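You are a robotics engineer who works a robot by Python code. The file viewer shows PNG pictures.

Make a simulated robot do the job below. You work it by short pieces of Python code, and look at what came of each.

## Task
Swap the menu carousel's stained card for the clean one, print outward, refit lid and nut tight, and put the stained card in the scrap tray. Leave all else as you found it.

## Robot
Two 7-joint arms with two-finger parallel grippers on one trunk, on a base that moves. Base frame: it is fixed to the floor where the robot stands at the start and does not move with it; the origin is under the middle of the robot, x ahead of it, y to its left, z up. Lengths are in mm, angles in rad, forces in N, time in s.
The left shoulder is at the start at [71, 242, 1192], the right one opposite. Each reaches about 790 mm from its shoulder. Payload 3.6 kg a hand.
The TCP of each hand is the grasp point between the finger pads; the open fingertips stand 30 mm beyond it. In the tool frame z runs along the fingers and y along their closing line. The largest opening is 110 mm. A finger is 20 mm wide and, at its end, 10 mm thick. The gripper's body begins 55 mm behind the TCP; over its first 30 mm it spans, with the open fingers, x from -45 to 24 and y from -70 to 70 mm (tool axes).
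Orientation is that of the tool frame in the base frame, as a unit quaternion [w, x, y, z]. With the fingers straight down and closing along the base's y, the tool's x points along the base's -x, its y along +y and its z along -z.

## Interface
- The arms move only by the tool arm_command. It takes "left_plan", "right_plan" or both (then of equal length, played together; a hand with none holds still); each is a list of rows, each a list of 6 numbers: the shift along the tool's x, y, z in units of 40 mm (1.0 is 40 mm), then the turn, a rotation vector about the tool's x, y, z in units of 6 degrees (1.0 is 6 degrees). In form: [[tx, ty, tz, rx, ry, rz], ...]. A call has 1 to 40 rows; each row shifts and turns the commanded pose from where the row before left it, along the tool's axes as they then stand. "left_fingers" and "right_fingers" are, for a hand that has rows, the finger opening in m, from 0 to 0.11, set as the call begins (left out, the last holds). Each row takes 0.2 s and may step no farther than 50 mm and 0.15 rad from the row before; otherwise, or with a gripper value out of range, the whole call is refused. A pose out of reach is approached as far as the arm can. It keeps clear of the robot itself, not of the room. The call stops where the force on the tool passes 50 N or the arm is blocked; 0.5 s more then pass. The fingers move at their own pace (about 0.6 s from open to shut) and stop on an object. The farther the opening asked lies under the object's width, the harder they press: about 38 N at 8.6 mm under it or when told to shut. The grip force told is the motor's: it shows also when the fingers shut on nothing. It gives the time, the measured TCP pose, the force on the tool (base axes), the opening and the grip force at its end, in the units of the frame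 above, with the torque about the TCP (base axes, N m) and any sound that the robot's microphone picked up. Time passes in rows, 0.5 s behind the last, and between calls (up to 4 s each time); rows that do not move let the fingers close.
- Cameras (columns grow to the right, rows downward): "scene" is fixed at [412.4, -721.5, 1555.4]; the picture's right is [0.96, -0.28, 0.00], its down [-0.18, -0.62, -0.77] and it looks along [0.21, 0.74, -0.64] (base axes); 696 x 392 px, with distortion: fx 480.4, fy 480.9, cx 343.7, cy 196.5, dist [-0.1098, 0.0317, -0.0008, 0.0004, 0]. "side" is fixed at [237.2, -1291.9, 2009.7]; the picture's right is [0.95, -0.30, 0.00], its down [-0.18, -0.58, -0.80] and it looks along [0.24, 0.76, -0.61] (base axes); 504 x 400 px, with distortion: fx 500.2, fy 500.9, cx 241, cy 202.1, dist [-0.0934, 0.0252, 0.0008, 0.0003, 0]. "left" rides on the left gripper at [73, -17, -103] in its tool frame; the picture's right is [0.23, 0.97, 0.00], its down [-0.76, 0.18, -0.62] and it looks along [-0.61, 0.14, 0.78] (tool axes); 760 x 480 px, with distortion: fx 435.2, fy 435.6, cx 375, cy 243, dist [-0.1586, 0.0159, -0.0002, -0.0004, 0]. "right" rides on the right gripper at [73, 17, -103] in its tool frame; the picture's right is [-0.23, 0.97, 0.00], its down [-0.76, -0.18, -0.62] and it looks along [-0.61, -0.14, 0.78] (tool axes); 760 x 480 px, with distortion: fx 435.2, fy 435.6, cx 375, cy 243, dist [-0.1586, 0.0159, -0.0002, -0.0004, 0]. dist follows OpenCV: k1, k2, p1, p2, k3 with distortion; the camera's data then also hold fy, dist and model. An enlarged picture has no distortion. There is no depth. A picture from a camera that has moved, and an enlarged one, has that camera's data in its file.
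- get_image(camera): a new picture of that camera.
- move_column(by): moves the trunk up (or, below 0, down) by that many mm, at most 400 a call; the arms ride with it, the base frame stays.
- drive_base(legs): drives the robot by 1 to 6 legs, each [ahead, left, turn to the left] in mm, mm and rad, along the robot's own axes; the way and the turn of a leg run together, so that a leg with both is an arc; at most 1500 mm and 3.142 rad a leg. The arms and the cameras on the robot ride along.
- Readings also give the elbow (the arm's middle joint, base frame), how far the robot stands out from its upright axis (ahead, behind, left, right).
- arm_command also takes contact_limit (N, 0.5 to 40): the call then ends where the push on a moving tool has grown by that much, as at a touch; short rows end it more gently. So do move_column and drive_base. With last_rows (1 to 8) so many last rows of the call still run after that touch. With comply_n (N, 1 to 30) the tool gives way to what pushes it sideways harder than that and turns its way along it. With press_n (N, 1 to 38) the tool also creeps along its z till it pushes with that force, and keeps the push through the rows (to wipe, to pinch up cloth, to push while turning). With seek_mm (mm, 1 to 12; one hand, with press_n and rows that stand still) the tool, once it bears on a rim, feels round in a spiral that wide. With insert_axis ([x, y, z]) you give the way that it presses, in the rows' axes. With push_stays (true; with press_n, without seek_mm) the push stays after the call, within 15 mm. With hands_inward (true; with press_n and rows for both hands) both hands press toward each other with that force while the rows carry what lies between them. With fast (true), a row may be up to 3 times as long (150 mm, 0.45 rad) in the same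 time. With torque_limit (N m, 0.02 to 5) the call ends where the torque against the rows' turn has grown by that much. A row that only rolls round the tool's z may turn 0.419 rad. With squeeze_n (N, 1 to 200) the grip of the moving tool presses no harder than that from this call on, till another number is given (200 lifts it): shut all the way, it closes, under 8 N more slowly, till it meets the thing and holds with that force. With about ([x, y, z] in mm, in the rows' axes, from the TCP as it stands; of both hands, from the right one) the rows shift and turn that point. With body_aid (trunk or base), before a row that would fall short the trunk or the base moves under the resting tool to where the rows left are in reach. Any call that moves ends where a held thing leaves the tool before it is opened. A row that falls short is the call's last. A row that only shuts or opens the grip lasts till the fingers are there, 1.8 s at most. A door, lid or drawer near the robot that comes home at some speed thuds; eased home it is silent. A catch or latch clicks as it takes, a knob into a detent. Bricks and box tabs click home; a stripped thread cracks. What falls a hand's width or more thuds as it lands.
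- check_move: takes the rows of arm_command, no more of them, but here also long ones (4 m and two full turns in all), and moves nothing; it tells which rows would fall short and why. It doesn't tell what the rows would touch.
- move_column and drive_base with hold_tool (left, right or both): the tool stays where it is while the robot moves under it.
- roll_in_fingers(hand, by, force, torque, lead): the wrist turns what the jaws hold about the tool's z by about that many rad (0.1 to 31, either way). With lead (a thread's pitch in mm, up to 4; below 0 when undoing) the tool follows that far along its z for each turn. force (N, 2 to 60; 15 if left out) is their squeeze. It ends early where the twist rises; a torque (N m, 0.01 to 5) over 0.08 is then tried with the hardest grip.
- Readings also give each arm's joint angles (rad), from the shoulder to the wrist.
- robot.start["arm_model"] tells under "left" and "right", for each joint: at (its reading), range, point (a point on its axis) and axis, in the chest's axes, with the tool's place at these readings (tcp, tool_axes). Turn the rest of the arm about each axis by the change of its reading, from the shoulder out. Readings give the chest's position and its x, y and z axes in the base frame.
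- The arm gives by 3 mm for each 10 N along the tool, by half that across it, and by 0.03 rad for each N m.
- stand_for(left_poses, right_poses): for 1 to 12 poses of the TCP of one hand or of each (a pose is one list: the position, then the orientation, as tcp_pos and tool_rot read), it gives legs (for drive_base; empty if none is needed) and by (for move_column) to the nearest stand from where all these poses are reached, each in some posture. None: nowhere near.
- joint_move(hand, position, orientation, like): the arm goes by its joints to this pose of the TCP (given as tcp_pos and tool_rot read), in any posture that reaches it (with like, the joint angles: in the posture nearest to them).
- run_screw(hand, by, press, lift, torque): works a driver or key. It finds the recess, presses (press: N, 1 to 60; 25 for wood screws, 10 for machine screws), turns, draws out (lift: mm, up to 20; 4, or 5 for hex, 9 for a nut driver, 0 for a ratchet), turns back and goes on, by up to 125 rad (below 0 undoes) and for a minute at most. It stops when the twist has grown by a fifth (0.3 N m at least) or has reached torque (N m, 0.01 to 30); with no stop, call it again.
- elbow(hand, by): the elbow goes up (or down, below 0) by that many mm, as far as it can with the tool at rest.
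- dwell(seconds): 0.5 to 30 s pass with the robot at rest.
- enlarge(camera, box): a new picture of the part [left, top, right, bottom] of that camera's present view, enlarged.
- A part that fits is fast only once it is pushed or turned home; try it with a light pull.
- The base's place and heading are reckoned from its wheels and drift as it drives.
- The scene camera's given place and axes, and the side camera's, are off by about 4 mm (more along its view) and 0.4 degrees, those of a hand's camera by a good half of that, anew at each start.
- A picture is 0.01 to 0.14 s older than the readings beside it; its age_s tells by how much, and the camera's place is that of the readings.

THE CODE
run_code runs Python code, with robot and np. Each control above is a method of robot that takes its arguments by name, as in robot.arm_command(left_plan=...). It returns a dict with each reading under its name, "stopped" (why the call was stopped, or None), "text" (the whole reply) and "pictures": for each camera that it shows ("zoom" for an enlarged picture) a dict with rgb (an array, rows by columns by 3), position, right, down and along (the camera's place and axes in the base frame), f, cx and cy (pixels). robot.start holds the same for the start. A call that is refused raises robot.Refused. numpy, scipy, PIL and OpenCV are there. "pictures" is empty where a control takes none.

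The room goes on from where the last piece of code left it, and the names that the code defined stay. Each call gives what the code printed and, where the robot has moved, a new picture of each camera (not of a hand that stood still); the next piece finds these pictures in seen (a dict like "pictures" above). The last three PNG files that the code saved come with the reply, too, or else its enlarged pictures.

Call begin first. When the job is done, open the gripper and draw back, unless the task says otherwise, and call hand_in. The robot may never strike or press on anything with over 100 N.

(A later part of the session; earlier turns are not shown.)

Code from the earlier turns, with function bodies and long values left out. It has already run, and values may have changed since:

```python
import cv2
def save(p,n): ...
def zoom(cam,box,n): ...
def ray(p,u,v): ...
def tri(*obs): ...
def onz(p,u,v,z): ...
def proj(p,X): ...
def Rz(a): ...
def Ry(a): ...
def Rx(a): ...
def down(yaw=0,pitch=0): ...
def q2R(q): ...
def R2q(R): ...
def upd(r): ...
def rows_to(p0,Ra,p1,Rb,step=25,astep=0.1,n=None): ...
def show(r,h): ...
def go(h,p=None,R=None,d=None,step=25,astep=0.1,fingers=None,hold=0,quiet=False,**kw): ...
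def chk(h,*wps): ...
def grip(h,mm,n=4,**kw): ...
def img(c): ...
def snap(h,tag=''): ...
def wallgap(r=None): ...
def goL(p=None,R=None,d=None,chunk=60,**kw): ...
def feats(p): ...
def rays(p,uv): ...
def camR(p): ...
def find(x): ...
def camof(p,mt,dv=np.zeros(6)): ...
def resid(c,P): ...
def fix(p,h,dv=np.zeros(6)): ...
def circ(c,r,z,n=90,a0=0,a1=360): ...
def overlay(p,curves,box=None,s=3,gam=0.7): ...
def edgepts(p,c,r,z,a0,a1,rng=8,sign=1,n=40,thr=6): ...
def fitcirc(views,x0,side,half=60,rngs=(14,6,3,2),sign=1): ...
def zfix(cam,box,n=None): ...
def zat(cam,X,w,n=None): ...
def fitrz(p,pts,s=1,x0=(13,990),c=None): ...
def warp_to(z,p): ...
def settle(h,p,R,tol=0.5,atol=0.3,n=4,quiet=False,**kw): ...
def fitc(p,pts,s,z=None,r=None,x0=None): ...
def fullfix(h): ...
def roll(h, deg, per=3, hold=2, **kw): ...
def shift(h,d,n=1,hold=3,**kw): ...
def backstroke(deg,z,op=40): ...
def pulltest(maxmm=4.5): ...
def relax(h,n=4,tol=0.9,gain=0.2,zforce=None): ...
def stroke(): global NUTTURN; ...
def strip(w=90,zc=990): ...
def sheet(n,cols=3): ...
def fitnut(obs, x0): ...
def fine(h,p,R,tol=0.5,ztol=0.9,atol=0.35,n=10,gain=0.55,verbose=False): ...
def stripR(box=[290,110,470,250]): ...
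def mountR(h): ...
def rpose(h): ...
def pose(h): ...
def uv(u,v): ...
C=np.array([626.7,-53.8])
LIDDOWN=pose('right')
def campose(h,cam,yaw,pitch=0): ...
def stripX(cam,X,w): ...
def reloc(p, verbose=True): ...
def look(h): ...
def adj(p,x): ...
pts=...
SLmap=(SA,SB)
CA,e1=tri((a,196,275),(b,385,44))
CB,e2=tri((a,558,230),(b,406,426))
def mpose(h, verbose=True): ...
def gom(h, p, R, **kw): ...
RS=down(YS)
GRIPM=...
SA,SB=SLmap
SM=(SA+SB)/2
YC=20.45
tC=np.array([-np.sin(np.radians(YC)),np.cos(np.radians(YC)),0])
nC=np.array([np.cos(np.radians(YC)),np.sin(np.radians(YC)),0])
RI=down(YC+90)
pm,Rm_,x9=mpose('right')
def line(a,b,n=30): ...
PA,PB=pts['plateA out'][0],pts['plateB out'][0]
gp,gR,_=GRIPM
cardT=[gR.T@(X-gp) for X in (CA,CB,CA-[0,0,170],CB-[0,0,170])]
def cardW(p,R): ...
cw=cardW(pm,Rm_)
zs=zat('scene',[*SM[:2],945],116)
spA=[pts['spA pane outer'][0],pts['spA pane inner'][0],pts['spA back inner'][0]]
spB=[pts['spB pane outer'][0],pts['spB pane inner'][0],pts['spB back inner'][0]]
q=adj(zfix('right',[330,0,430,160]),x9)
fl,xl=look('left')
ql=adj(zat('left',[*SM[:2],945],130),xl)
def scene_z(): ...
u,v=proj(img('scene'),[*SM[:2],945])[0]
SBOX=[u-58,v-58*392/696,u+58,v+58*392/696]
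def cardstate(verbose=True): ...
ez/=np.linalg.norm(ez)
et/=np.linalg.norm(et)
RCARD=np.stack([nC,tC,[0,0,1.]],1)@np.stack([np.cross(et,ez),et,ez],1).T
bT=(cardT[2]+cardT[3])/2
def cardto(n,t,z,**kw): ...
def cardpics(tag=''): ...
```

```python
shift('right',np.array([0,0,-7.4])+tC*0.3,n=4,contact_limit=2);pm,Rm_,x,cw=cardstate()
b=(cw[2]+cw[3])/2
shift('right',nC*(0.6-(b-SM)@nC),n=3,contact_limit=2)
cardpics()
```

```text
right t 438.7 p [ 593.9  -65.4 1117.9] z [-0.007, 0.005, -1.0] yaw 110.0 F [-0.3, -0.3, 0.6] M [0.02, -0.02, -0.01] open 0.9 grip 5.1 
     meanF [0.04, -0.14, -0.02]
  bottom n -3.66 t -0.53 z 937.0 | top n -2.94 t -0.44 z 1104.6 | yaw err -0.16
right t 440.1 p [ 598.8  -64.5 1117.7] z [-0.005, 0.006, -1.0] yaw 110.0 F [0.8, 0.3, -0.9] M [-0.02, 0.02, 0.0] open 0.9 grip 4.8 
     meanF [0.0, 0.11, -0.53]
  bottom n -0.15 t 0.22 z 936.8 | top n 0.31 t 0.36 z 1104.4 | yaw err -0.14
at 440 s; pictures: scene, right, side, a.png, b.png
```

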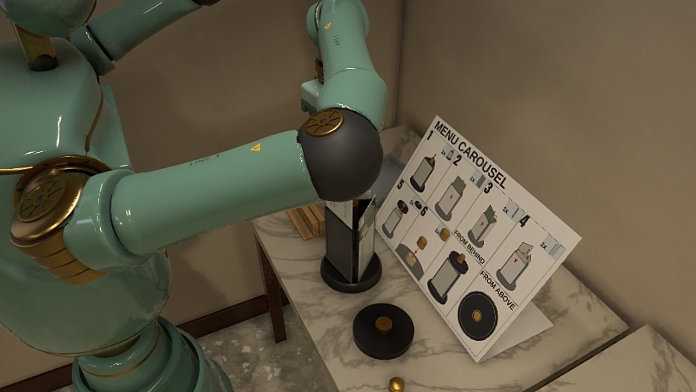

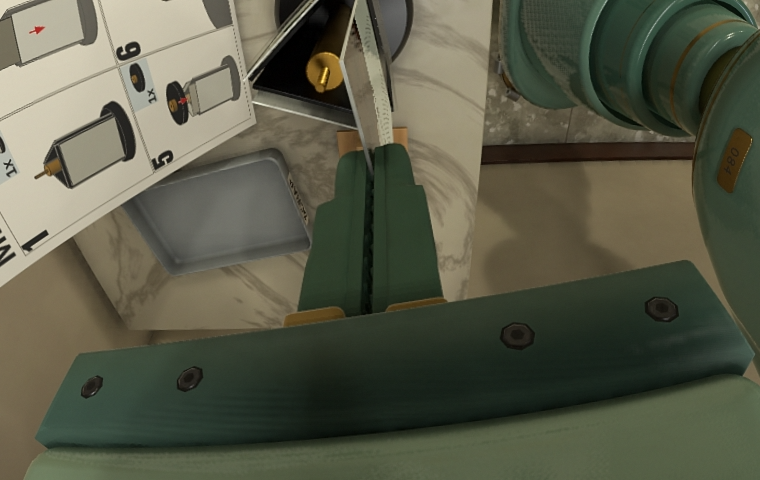

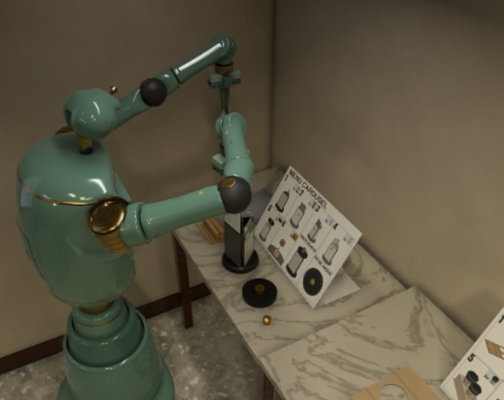

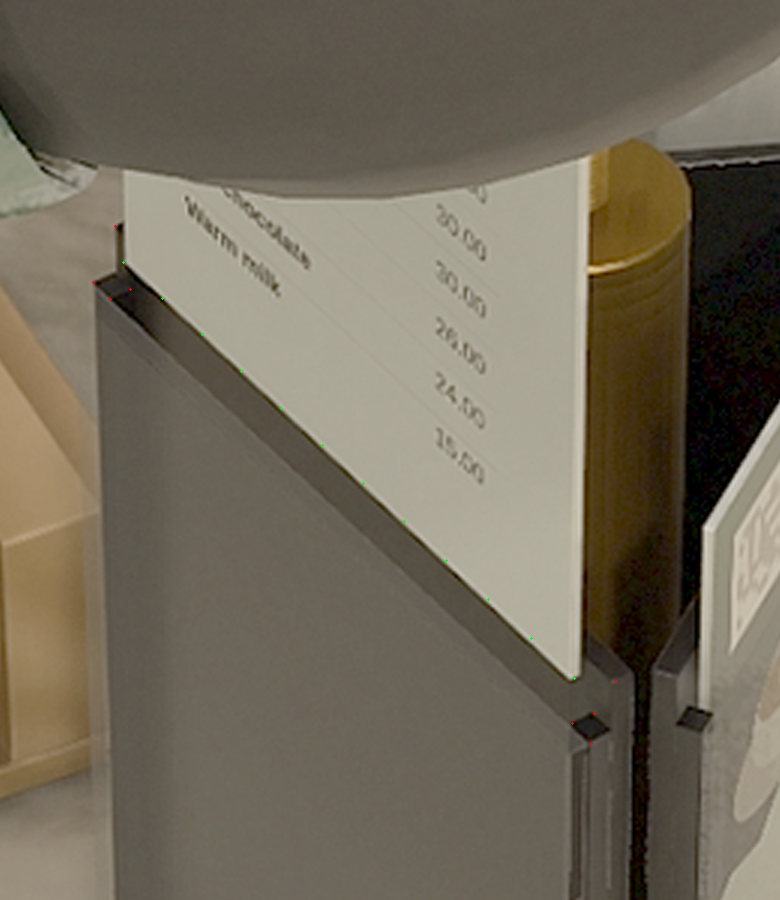

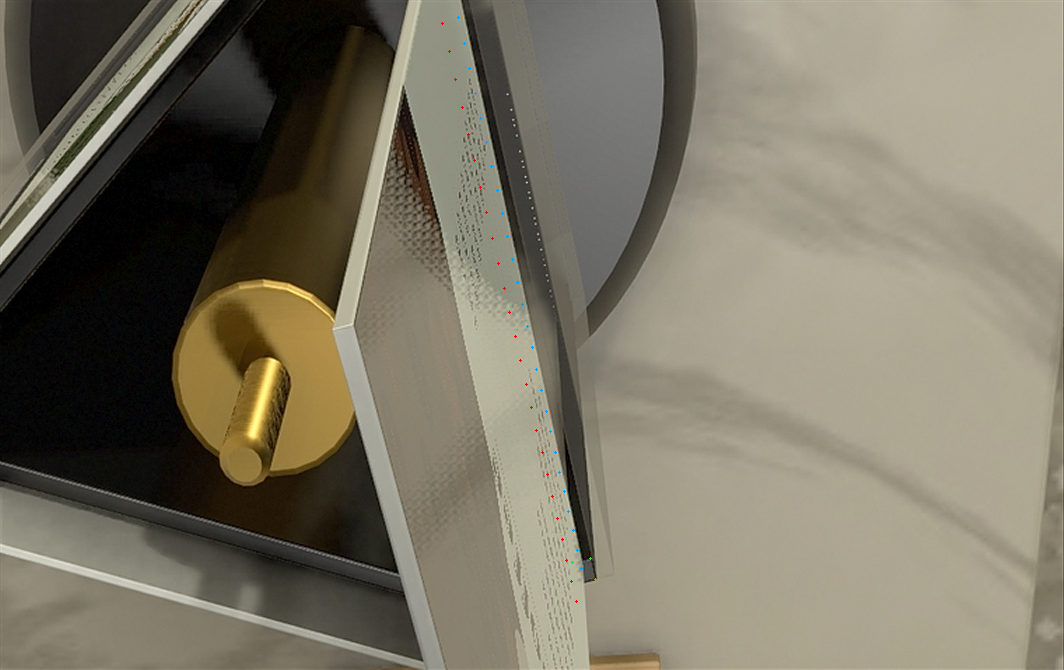

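```python
shift('right',nC*0.4+np.array([0,0,-1]),n=1)
r=shift('right',[0,0,-10],n=10,contact_limit=2)
cardpics()
```

```text
right t 441.2 p [ 599.   -64.  1116.8] z [-0.007, 0.005, -1.0] yaw 110.0 F [-0.1, 0.8, 0.8] M [0.0, 0.0, 0.0] open 0.9 grip 5.1 
     meanF [-0.22, -0.2, -0.11]
right t 444.0 p [ 598.   -65.5 1107.3] z [-0.007, 0.005, -1.0] yaw 110.0 F [-0.4, -0.5, -0.5] M [0.02, 0.02, 0.0] open 0.9 grip 4.8 
     meanF [-0.23, -0.2, -0.17]
  bottom n 0.46 t -0.50 z 926.2 | top n 0.99 t -0.54 z 1093.8 | yaw err -0.12
at 444 s; pictures: scene, right, side, a.png, b.png
```

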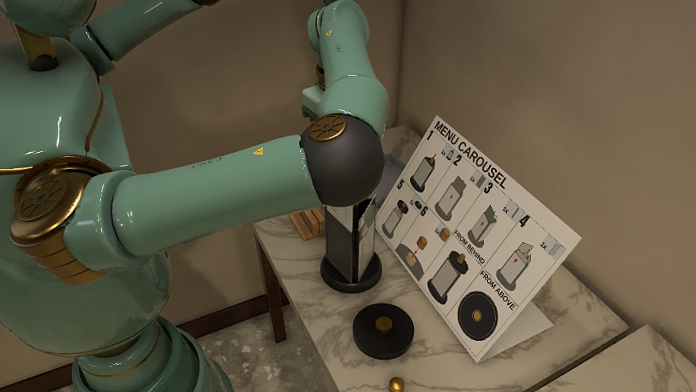

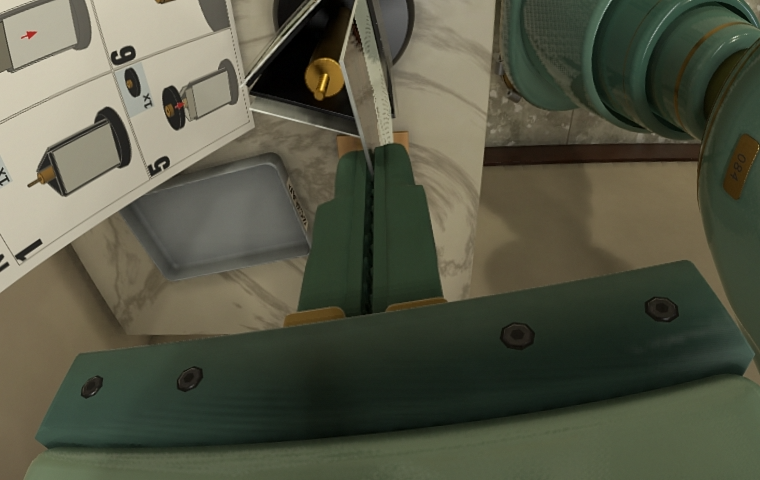

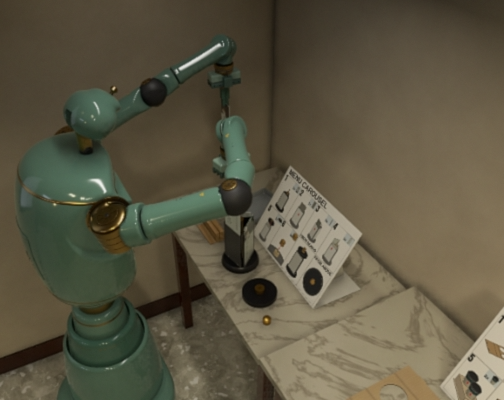

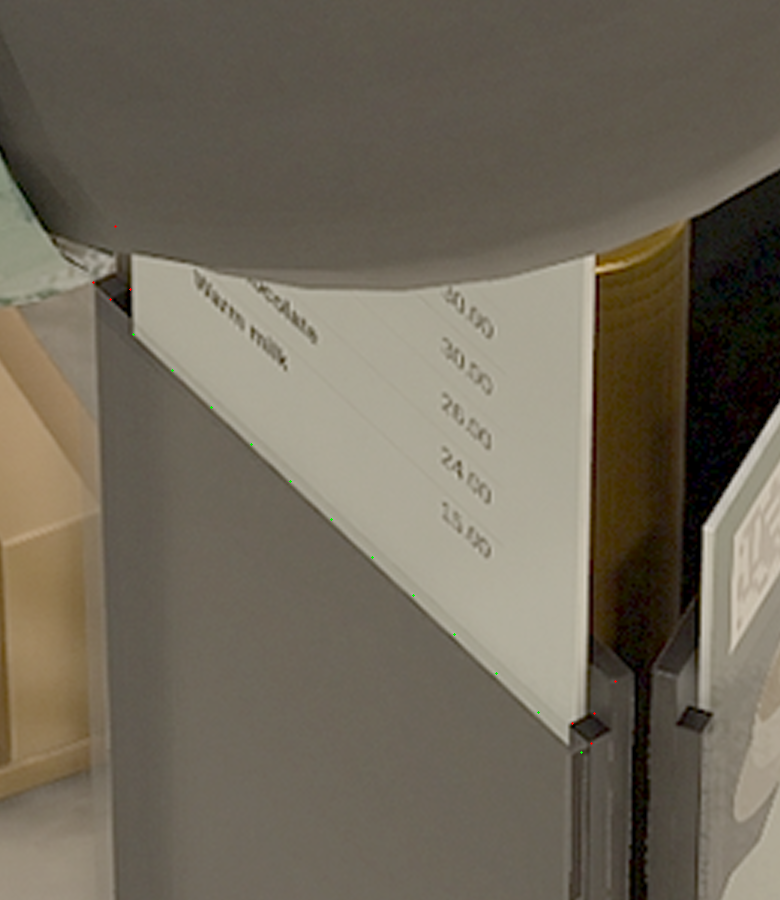

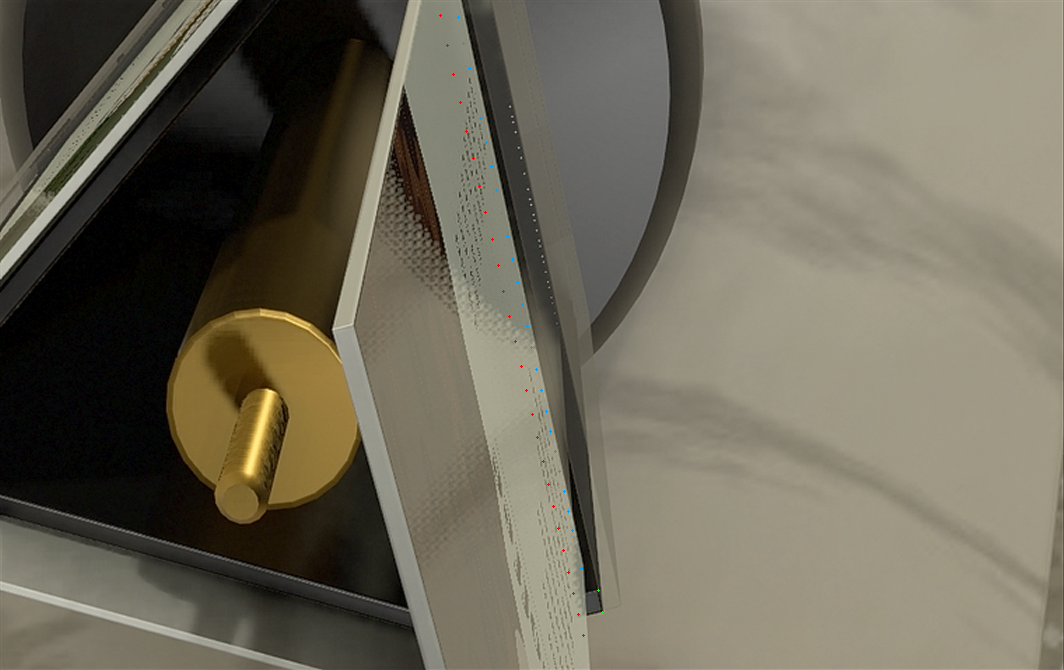

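```python
for dz in (15,25,30,30,28):
    pm,Rm_,x,cw=cardstate();tp=(cw[0]+cw[1])/2
    cor=-0.6*np.clip((tp-SM)@nC-0.1,-1,1)*nC-0.6*np.clip((tp-SM)@tC,-1,1)*tC
    r=shift('right',np.array([0,0,-dz])+cor,n=int(np.ceil(dz/3)),contact_limit=2.5)
    if r['stopped'] or np.linalg.norm(r['right_mean force'])>2:break
pm,Rm_,x,cw=cardstate()
zfix('right',[290,0,470,200],'a.png')
zat('scene',[*SM[:2],830],130,'b.png')
```

```text
bottom n 0.32 t -0.54 z 926.4 | top n 0.81 t -0.56 z 1094.0 | yaw err -0.14
right t 445.8 p [ 597.8  -63.4 1093.2] z [-0.007, 0.005, -1.0] yaw 110.0 F [-0.6, 0.1, -0.1] M [0.0, 0.02, 0.01] open 0.9 grip 4.7 
     meanF [-0.64, 0.07, -0.3]
  bottom n 0.48 t 0.33 z 911.2 | top n 0.97 t 0.56 z 1078.8 | yaw err -0.17
right t 448.4 p [ 597.   -63.6 1066.5] z [-0.007, 0.005, -1.0] yaw 110.0 F [0.0, -0.4, -0.5] M [0.04, 0.02, -0.01] open 0.9 grip 4.5 
     meanF [0.24, -0.24, 0.11]
  bottom n 0.14 t -0.28 z 885.8 | top n 0.74 t 0.10 z 1053.4 | yaw err -0.18
right t 451.3 p [ 598.7  -64.9 1036.7] z [-0.007, 0.005, -1.0] yaw 110.0 F [-0.1, 0.0, 0.5] M [-0.01, -0.03, 0.05] open 0.9 grip 4.5 
     meanF [-0.27, 0.16, -0.05]
  bottom n 0.26 t -0.01 z 855.4 | top n 0.68 t 0.30 z 1023.0 | yaw err -0.17
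right t 454.1 p [ 598.3  -63.3 1007.5] z [-0.007, 0.005, -1.0] yaw 110.0 F [-0.4, -1.1, 0.6] M [0.03, 0.03, 0.0] open 0.9 grip 4.3 
     meanF [-0.28, -0.01, -0.02]
  bottom n 0.77 t -0.27 z 825.7 | top n 1.35 t -0.37 z 993.2 | yaw err -0.04
right t 456.9 p [596.9 -65.3 978.2] z [-0.007, 0.005, -1.0] yaw 110.0 F [0.0, 0.3, 0.3] M [0.04, 0.03, 0.03] open 0.9 grip 5.3 
     meanF [0.19, 0.44, -0.26]
  bottom n -0.61 t -0.47 z 797.7 | top n 0.15 t 0.02 z 965.3 | yaw err -0.16
at 457 s; pictures: scene, right, side, a.png, b.png
```

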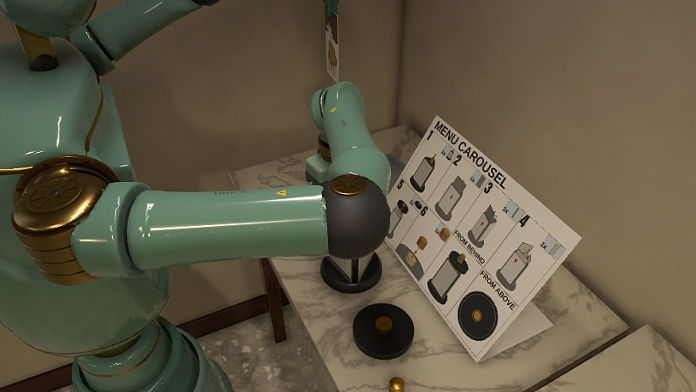

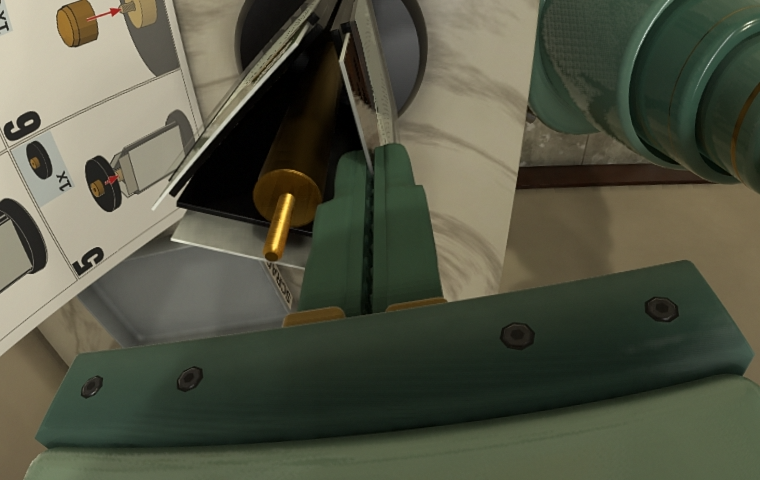

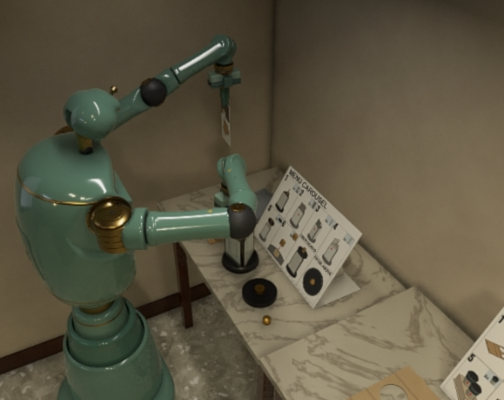

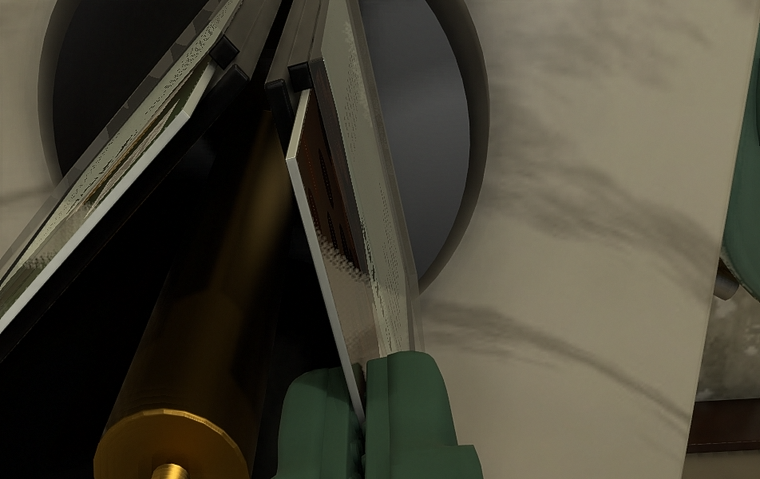

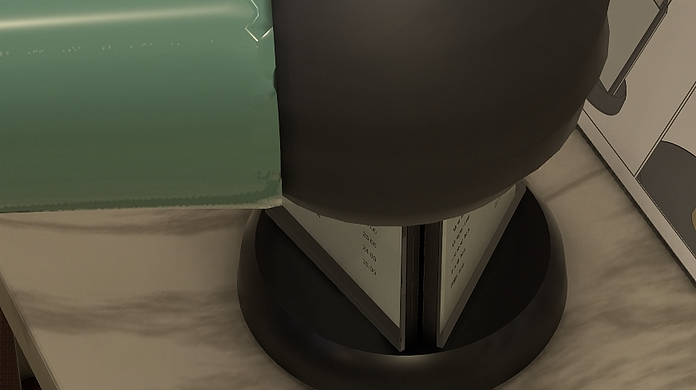

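```python
r=shift('right',[0,0,-11],n=11,hold=0,contact_limit=2);cardstate()
r=shift('right',[0,0,-0.6]);cardstate()
zfix('right',[290,0,470,200],'a.png')
```

```text
right t 459.0 p [598.  -64.1 972.1] z [-0.007, 0.005, -1.0] yaw 110.0 F [-2.5, -0.6, -0.1] M [0.03, 0.04, 0.02] open 0.9 grip 4.6 STOP:stopped in row 8 (right hand): the force on the tool changed by as much as was asked; the commanded pose now lies on the row's line, as far along as the tool got
     meanF None
  bottom n 0.31 t -0.31 z 791.7 | top n 0.74 t -0.06 z 959.3 | yaw err -0.13
right t 459.8 p [598.  -64.1 972.2] z [-0.007, 0.005, -1.0] yaw 110.0 F [-2.3, 0.6, -1.0] M [-0.02, 0.07, 0.02] open 0.9 grip 4.8 
     meanF [-2.21, -0.59, -0.44]
  bottom n 0.40 t -0.34 z 791.7 | top n 0.84 t -0.13 z 959.3 | yaw err -0.11
at 460 s; pictures: scene, right, side, a.png
```

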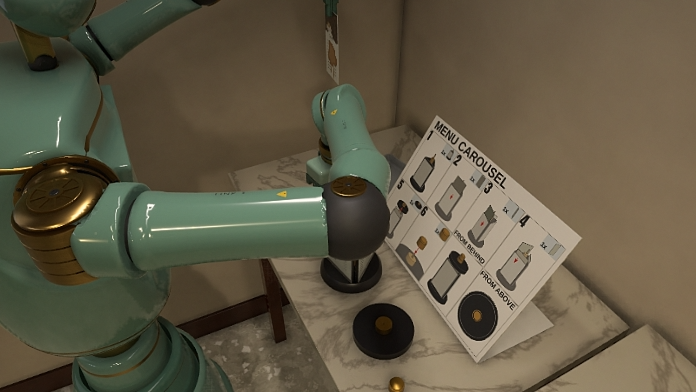

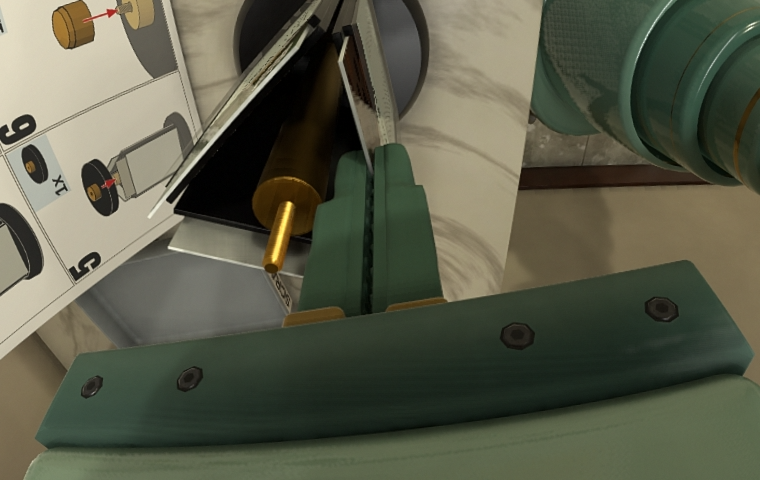

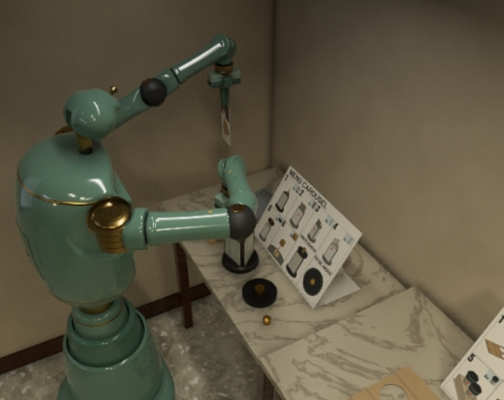

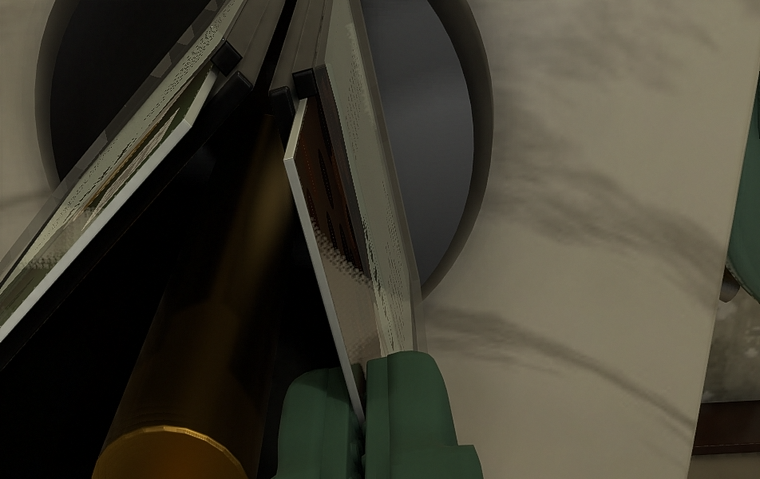

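```python
r=shift('right',-nC*0.9);cardstate()
for k in range(7):
    r=shift('right',[0,0,-0.8]);pm,Rm_,x,cw=cardstate()
    if r['right_mean force'][2]>1.2 or cw[0][2]<954.5:break
zfix('right',[290,0,470,200],'a.png')
```

```text
right t 461.2 p [596.8 -64.9 971.9] z [-0.005, 0.006, -1.0] yaw 110.0 F [-1.7, 2.4, -0.5] M [0.12, 0.07, 0.03] open 0.9 grip 5.0 
     meanF [-0.54, 0.9, -0.33]
  bottom n -0.22 t -0.33 z 791.5 | top n 0.16 t 0.12 z 959.1 | yaw err -0.19
right t 462.1 p [597.  -65.1 972.2] z [-0.008, 0.01, -1.0] yaw 109.8 F [-1.1, 2.4, -0.2] M [0.09, 0.04, -0.01] open 0.9 grip 4.2 
     meanF [-0.72, 2.32, -0.37]
  bottom n -0.17 t -0.21 z 791.6 | top n -0.25 t -0.39 z 959.2 | yaw err -0.19
right t 463.0 p [598.2 -65.8 971.4] z [-0.007, 0.007, -1.0] yaw 109.8 F [-1.3, 2.9, 0.3] M [0.07, 0.04, 0.0] open 0.9 grip 4.7 
     meanF [-0.99, 2.91, 0.93]
  bottom n -0.36 t -0.33 z 790.9 | top n -0.01 t -0.08 z 958.5 | yaw err -0.21
right t 463.9 p [598.2 -65.8 971.2] z [-0.007, 0.007, -1.0] yaw 109.8 F [-1.5, 2.3, 1.1] M [0.09, 0.04, -0.03] open 0.9 grip 4.7 
     meanF [-0.98, 2.66, 0.5]
  bottom n -0.22 t -0.34 z 790.4 | top n -0.01 t -0.25 z 958.0 | yaw err -0.20
right t 464.8 p [597.8 -64.8 970. ] z [-0.007, 0.007, -1.0] yaw 109.8 F [-0.9, 2.6, 0.9] M [0.04, 0.02, 0.01] open 0.9 grip 4.8 
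     meanF [-0.6, 1.43, 0.78]
  bottom n -0.81 t -0.39 z 788.7 | top n -0.74 t -0.42 z 956.3 | yaw err -0.17
right t 465.7 p [598.3 -64.5 969.9] z [-0.007, 0.005, -1.0] yaw 109.8 F [0.1, 1.0, 0.8] M [0.02, 0.02, 0.0] open 0.9 grip 4.8 
     meanF [-0.19, 0.48, 1.53]
  bottom n -0.36 t -0.41 z 788.8 | top n -0.26 t 0.01 z 956.4 | yaw err -0.23
at 466 s; pictures: scene, right, side, a.png
```

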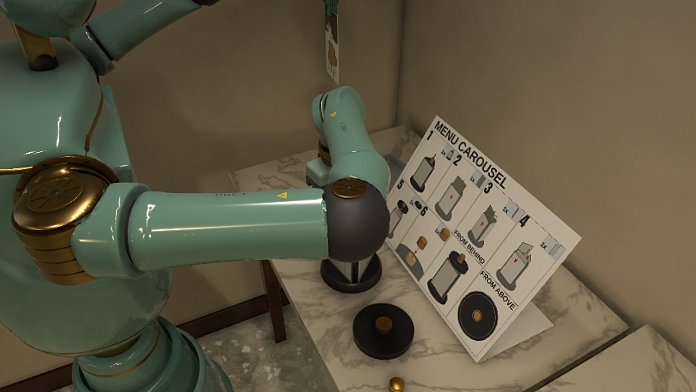

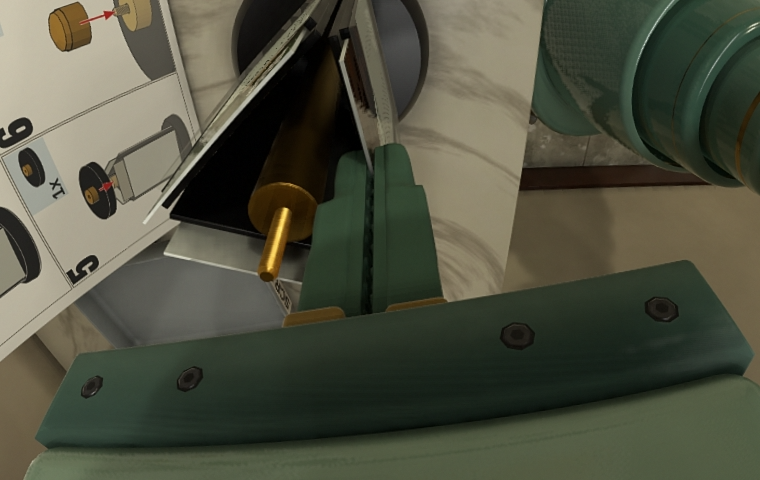

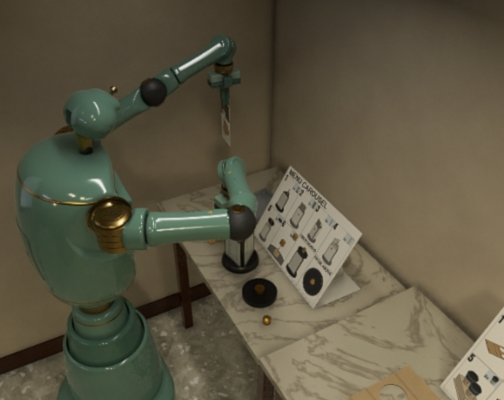

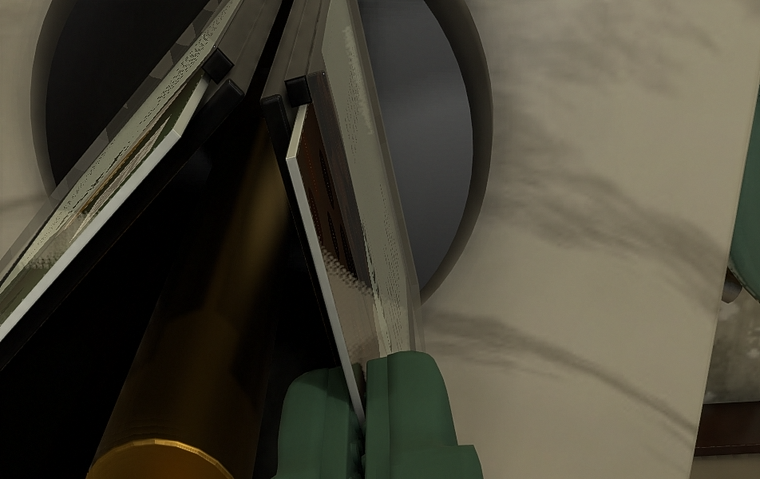

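```python
grip('right',11,3)
r=shift('right',[0,0,30],n=8,contact_limit=4)
go('right',d=[0,0,65],step=15)
go('right',[580,-90,1075],down(-180),astep=0.14,fingers=110)
go('right',[570,-90,1075],down(-80),astep=0.14)
go('right',[520,-85,1040],down(18,5),astep=0.14,hold=2);f,x=look('right')
q=adj(zat('right',[*SM[:2],890],330),x);save(q,'a.png')
W1=adj(zat('right',[*C,960],240),x);save(W1,'b.png')
```

```text
right t 466.8 p [598.4 -66.2 968. ] z [0.001, 0.002, -1.0] yaw 110.0 F [-0.2, 0.5, 0.0] M [-0.04, -0.01, 0.0] open 11.0 grip 0.1 
right t 469.5 p [596.2 -65.3 997.3] z [0.001, 0.002, -1.0] yaw 109.8 F [-0.5, -0.4, 0.4] M [-0.02, 0.01, 0.03] open 11.0 grip 0.0 
     meanF [-0.09, 0.15, 0.02]
right t 470.9 p [ 596.5  -66.  1063.1] z [-0.0, 0.003, -1.0] yaw 109.8 F [1.0, 0.1, 0.5] M [-0.02, -0.02, 0.0] open 11.0 grip 0.1 
right t 473.1 p [ 581.2  -90.9 1075.6] z [-0.004, 0.002, -1.0] yaw -179.7 F [0.2, -0.2, -0.1] M [0.0, 0.0, -0.02] open 109.9 grip 0.0 
right t 476.2 p [ 569.2  -90.2 1075.8] z [0.002, -0.004, -1.0] yaw -80.2 F [0.4, -0.6, -0.2] M [0.0, 0.0, 0.0] open 109.9 grip 0.1 
right t 479.3 p [ 519.9  -83.2 1039. ] z [0.085, 0.028, -0.996] yaw 18.1 F [0.1, 0.1, -0.9] M [0.04, -0.02, 0.05] open 109.9 grip 0.0 
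reloc 165 inl 149 [ 0.59  0.58  0.92  0.77 -0.04 -1.16]
at 479 s; pictures: scene, right, side, a.png, b.png
```

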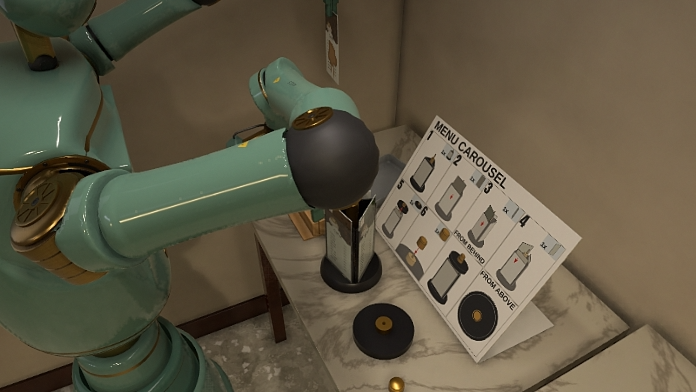

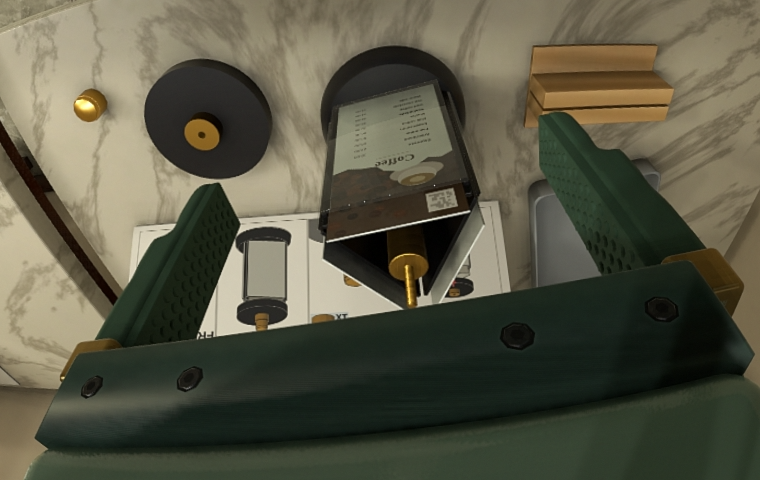

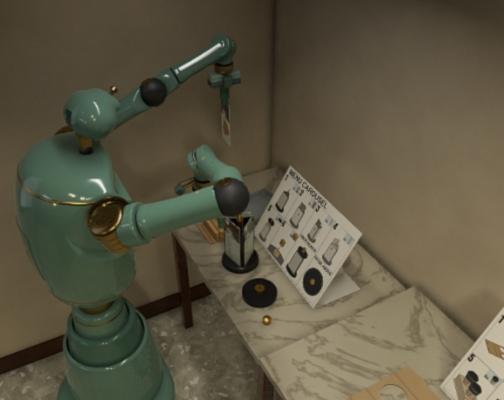

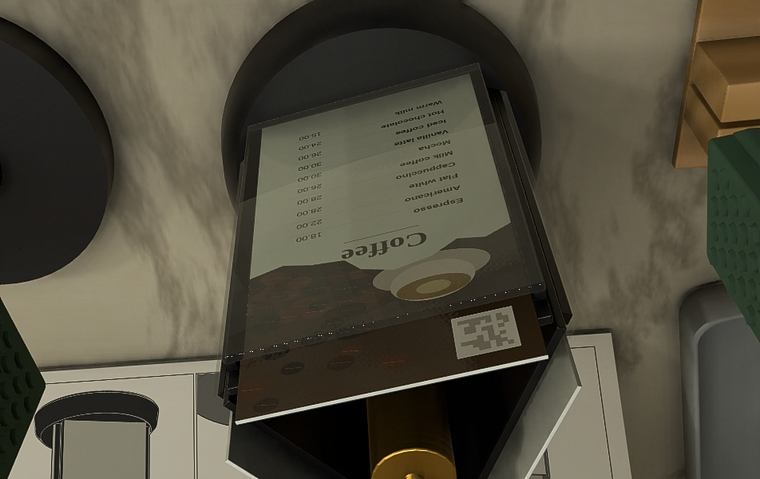

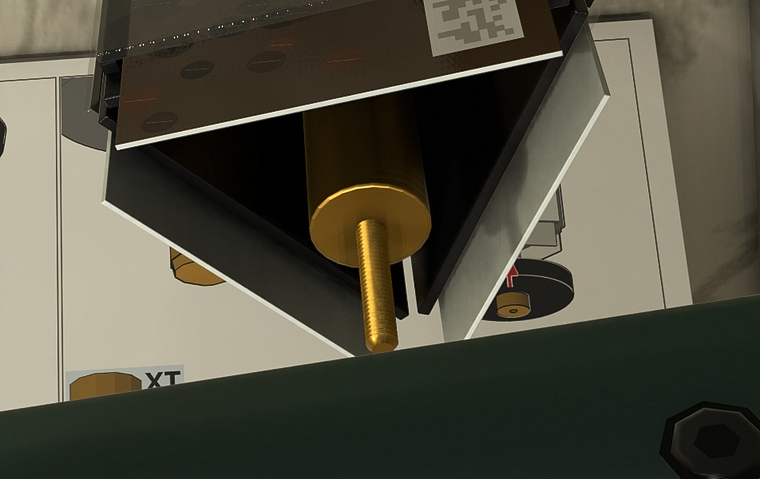

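```python
go('right',[600,-65,1050],down(0),fingers=60)
STV=[]
for yaw in (0,-90,-180):
    gom('right',[*C,1035],down(yaw),astep=0.14,step=15,hold=2)
    f,x=look('right');STV.append((zfix('right',[330,100,430,163]),x))
save(np.hstack([cv2.resize(q['rgb'],(456,288)) for q,_ in STV]),'a.png')
for i,(q,x) in enumerate(STV):save(overlay(adj(q,x),[circ(C,2,988.5,20),circ(C,12,958,40)],s=1),'abc'[i]+'.png')
```

```text
right t 480.6 p [ 601.9  -63.8 1051.5] z [-0.002, -0.006, -1.0] yaw -0.2 F [-0.8, 0.0, 0.7] M [-0.01, -0.04, 0.0] open 60.2 grip 0.1 
reloc 146 inl 131 [ 0.34 -0.06  0.99  0.17  0.75  0.39]
right t 481.8 p [ 627.1  -54.4 1033.4] z [0.0, 0.004, -1.0] yaw -0.2 F [1.1, -0.1, 0.7] M [0.0, 0.02, 0.0] open 60.2 grip 0.0 
reloc 124 inl 110 [-0.14 -0.42 -0.17 -1.11  0.47  1.31]
reloc 126 inl 112 [-0.45 -0.62 -0.14 -0.67 -0.09  1.61]
right t 484.7 p [ 627.2  -53.6 1033.6] z [0.001, 0.001, -1.0] yaw -90.2 F [0.3, 0.7, 1.2] M [0.02, 0.02, 0.0] open 60.2 grip 0.0 
reloc 42 inl 36 [ 0.72  1.19  0.2  -1.53 -1.79  3.48]
reloc 49 inl 43 [ 1.36  1.4  -0.16 -2.43 -0.84  2.49]
right t 487.6 p [ 626.4  -55.9 1034.7] z [0.004, -0.004, -1.0] yaw 180.0 F [0.3, 0.1, 0.8] M [-0.01, -0.01, 0.01] open 60.2 grip 0.1 
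reloc 83 inl 67 [ 2.14 -2.18  0.09  1.07 -0.24 -1.67]
at 488 s; pictures: scene, right, side, a.png, b.png, c.png
```

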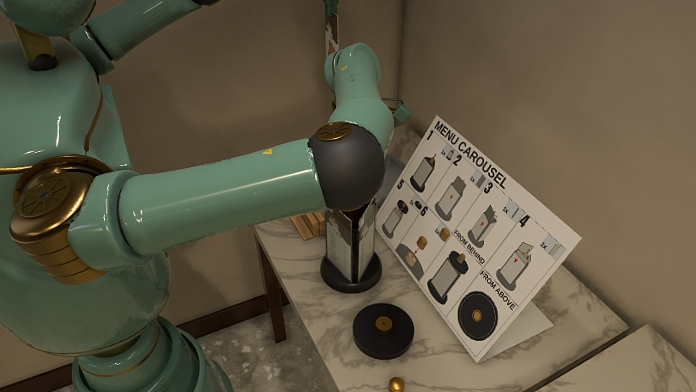

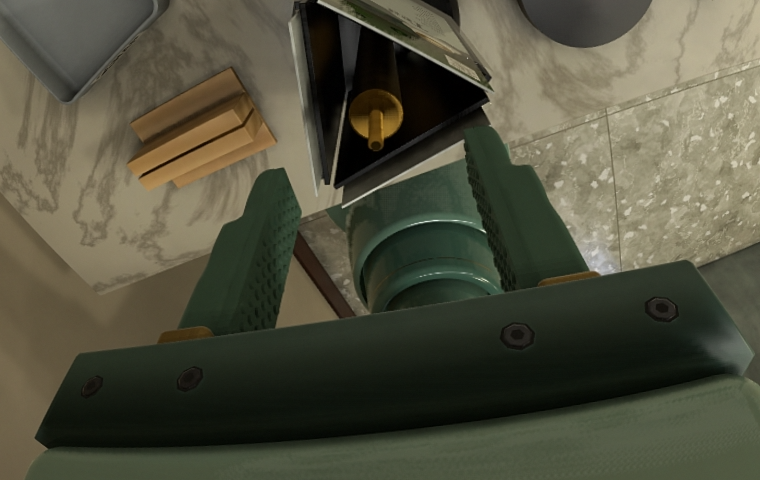

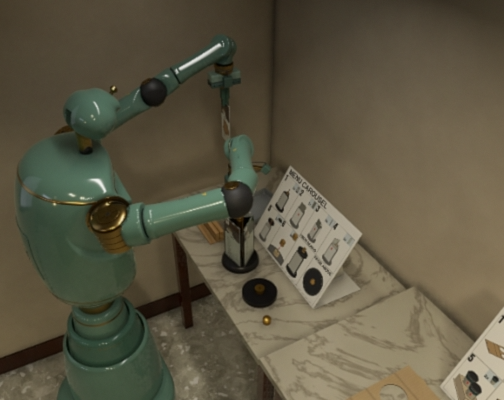

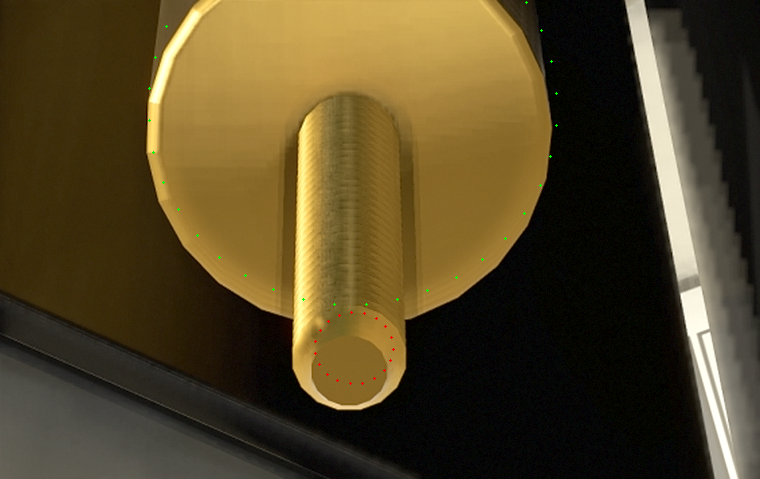

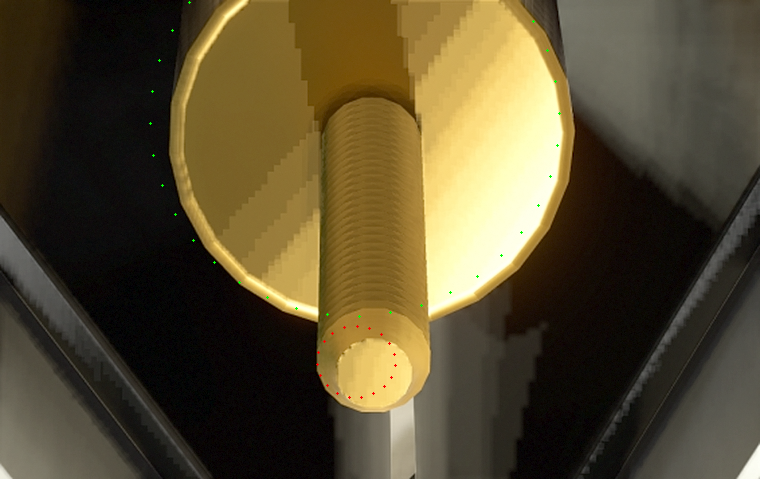

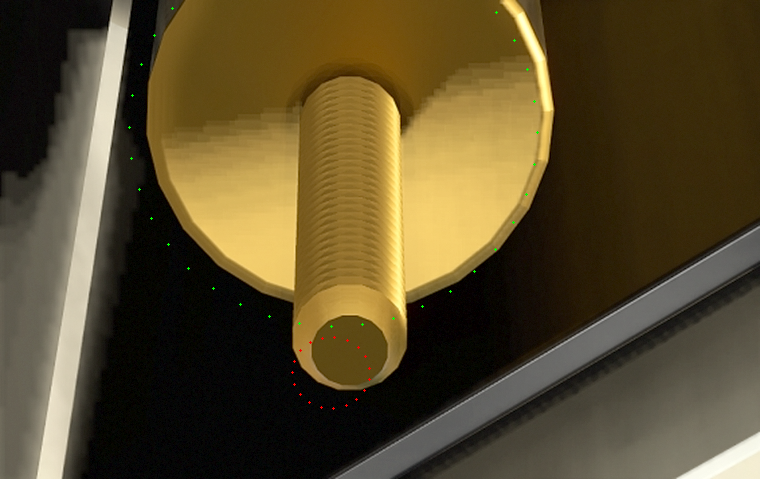

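```python
tp=[(349,370),(375,373),(350,350)]
STUD,e=tri(*[(adj(q,x),*t_) for (q,x),t_ in zip(STV,tp)]);print('map',STUD,e)
print('raw',tri(*[(q,*t_) for (q,x),t_ in zip(STV,tp)]))
for (q,x),t_ in zip(STV,tp):print(onz(adj(q,x),*t_,STUD[2]))
go('right',[*C,1060],down(-90),astep=0.14)
go('right',[640,-200,1060],down(0),astep=0.14,fingers=52)
LH=LIDDOWN[0][:2]
go('right',[*LH,900],down(0))
gom('right',[*LH,845],down(0),step=10,hold=2)
f,xh=look('right');H1=adj(zfix('right',[300,70,460,171]),xh)
zt=LIDDOWN[0][2]-14.5
save(overlay(H1,[circ(LH,15.7,zt,40),circ(LH,3.5,zt,20)],s=1.3),'a.png')
```

```text
map [627.68 -54.65 988.49] [0.38 0.15 0.38]
raw (array([626.76, -53.61, 991.56]), array([0.14, 0.29, 0.25]))
[627.86 -54.31 988.49]
[627.53 -54.63 988.49]
[627.69 -55.04 988.49]
right t 490.4 p [ 627.2  -55.5 1060.9] z [0.003, 0.0, -1.0] yaw -90.0 F [0.3, 0.3, 0.1] M [-0.02, 0.02, -0.02] open 60.2 grip 0.1 
right t 493.2 p [ 639.5 -200.9 1059.7] z [0.0, 0.002, -1.0] yaw -0.0 F [-0.1, -0.6, 0.3] M [0.03, -0.02, 0.0] open 52.2 grip 0.1 
right t 495.5 p [ 639.5 -225.9  899.8] z [-0.0, -0.002, -1.0] yaw -0.1 F [0.3, 1.0, -0.7] M [0.01, -0.01, -0.03] open 52.2 grip 0.1 
reloc 52 inl 42 [-1.45 -0.2   0.28  0.36  0.72  1.52]
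right t 497.2 p [ 638.8 -228.9  844.5] z [-0.002, -0.002, -1.0] yaw 0.0 F [-0.2, -0.4, 0.5] M [-0.01, 0.0, 0.01] open 52.2 grip 0.1 
reloc 22 inl 18 [ 0.2   0.86  0.71 -0.81  2.85  0.03]
at 497 s; pictures: scene, right, side, a.png
```

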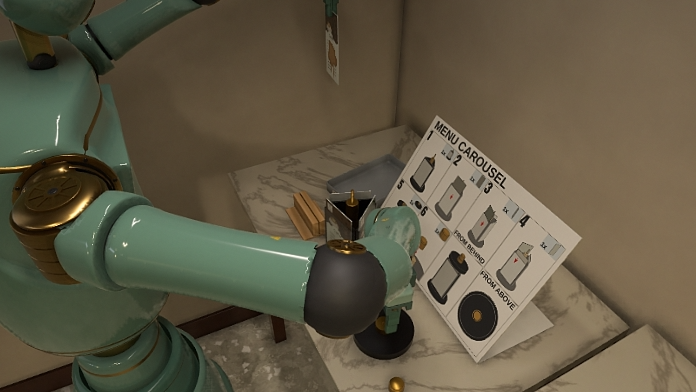

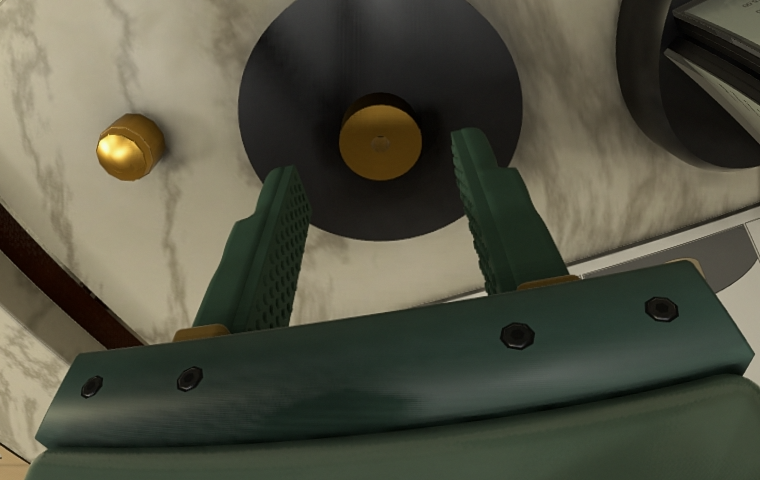

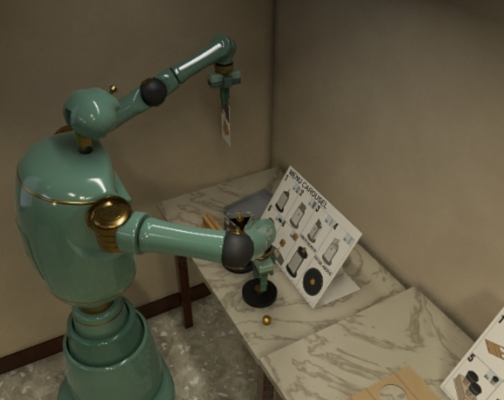

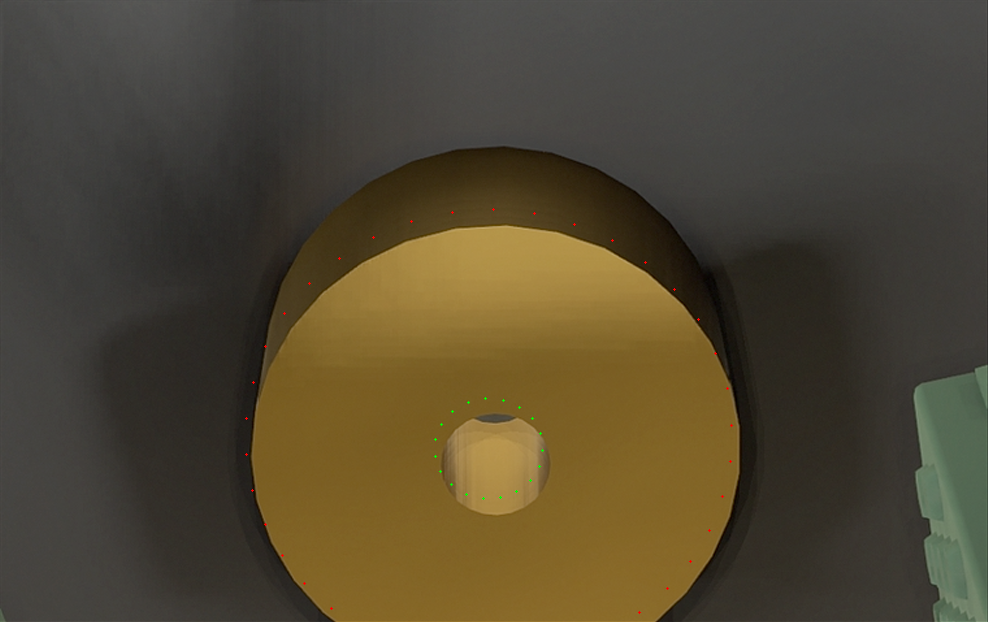

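```python
LH=onz(H1,496/1.3,464/1.3,zt)[:2];print(LH)
gom('right',[LH[0]-0.5,LH[1],822],down(0),step=6,hold=1)
pm,Rm_,x=mpose('right');print(pm)
r=shift('right',np.array([LH[0]-0.5,LH[1],811])-pm,n=6,contact_limit=3)
grip('right',37,2);grip('right',0,7,squeeze_n=22)
G1=zfix('right',[290,110,470,250],'a.png')
r=shift('right',[0,0,15],n=5)
G2=zfix('right',[290,110,470,250],'b.png')
```

```text
[ 639.82 -226.79]
reloc 25 inl 22 [-0.09  0.54  1.45  2.11  1.63  0.41]
right t 498.4 p [ 639.6 -227.8  819.7] z [0.004, -0.002, -1.0] yaw -0.1 F [0.0, -0.4, 0.1] M [-0.03, 0.0, -0.03] open 52.2 grip 0.1 
reloc 12 inl 8 [ 0.29  0.47  2.34  2.26  1.1  -0.7 ]
[ 639.03 -227.32  822.88]
right t 500.4 p [ 638.6 -228.2  809. ] z [0.004, -0.002, -1.0] yaw -0.1 F [-0.1, 0.2, 0.2] M [-0.02, -0.02, 0.01] open 52.2 grip 0.0 
     meanF [0.27, -0.25, -0.06]
right t 501.2 p [ 639.1 -228.3  808.5] z [0.004, -0.002, -1.0] yaw -0.1 F [0.1, 0.6, 0.0] M [0.01, 0.0, -0.01] open 36.9 grip 0.1 
right t 503.2 p [ 639.8 -227.3  808.2] z [0.002, -0.002, -1.0] yaw -0.0 F [-0.1, 0.6, 0.2] M [-0.03, 0.0, -0.01] open 31.1 grip 22.4 
right t 504.9 p [ 640.4 -228.   824.1] z [0.002, -0.002, -1.0] yaw -0.1 F [-1.1, 0.8, -0.8] M [0.0, 0.01, -0.01] open 31.1 grip 21.8 
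     meanF [-0.13, 0.0, -1.3]
at 505 s; pictures: scene, right, side, a.png, b.png
```

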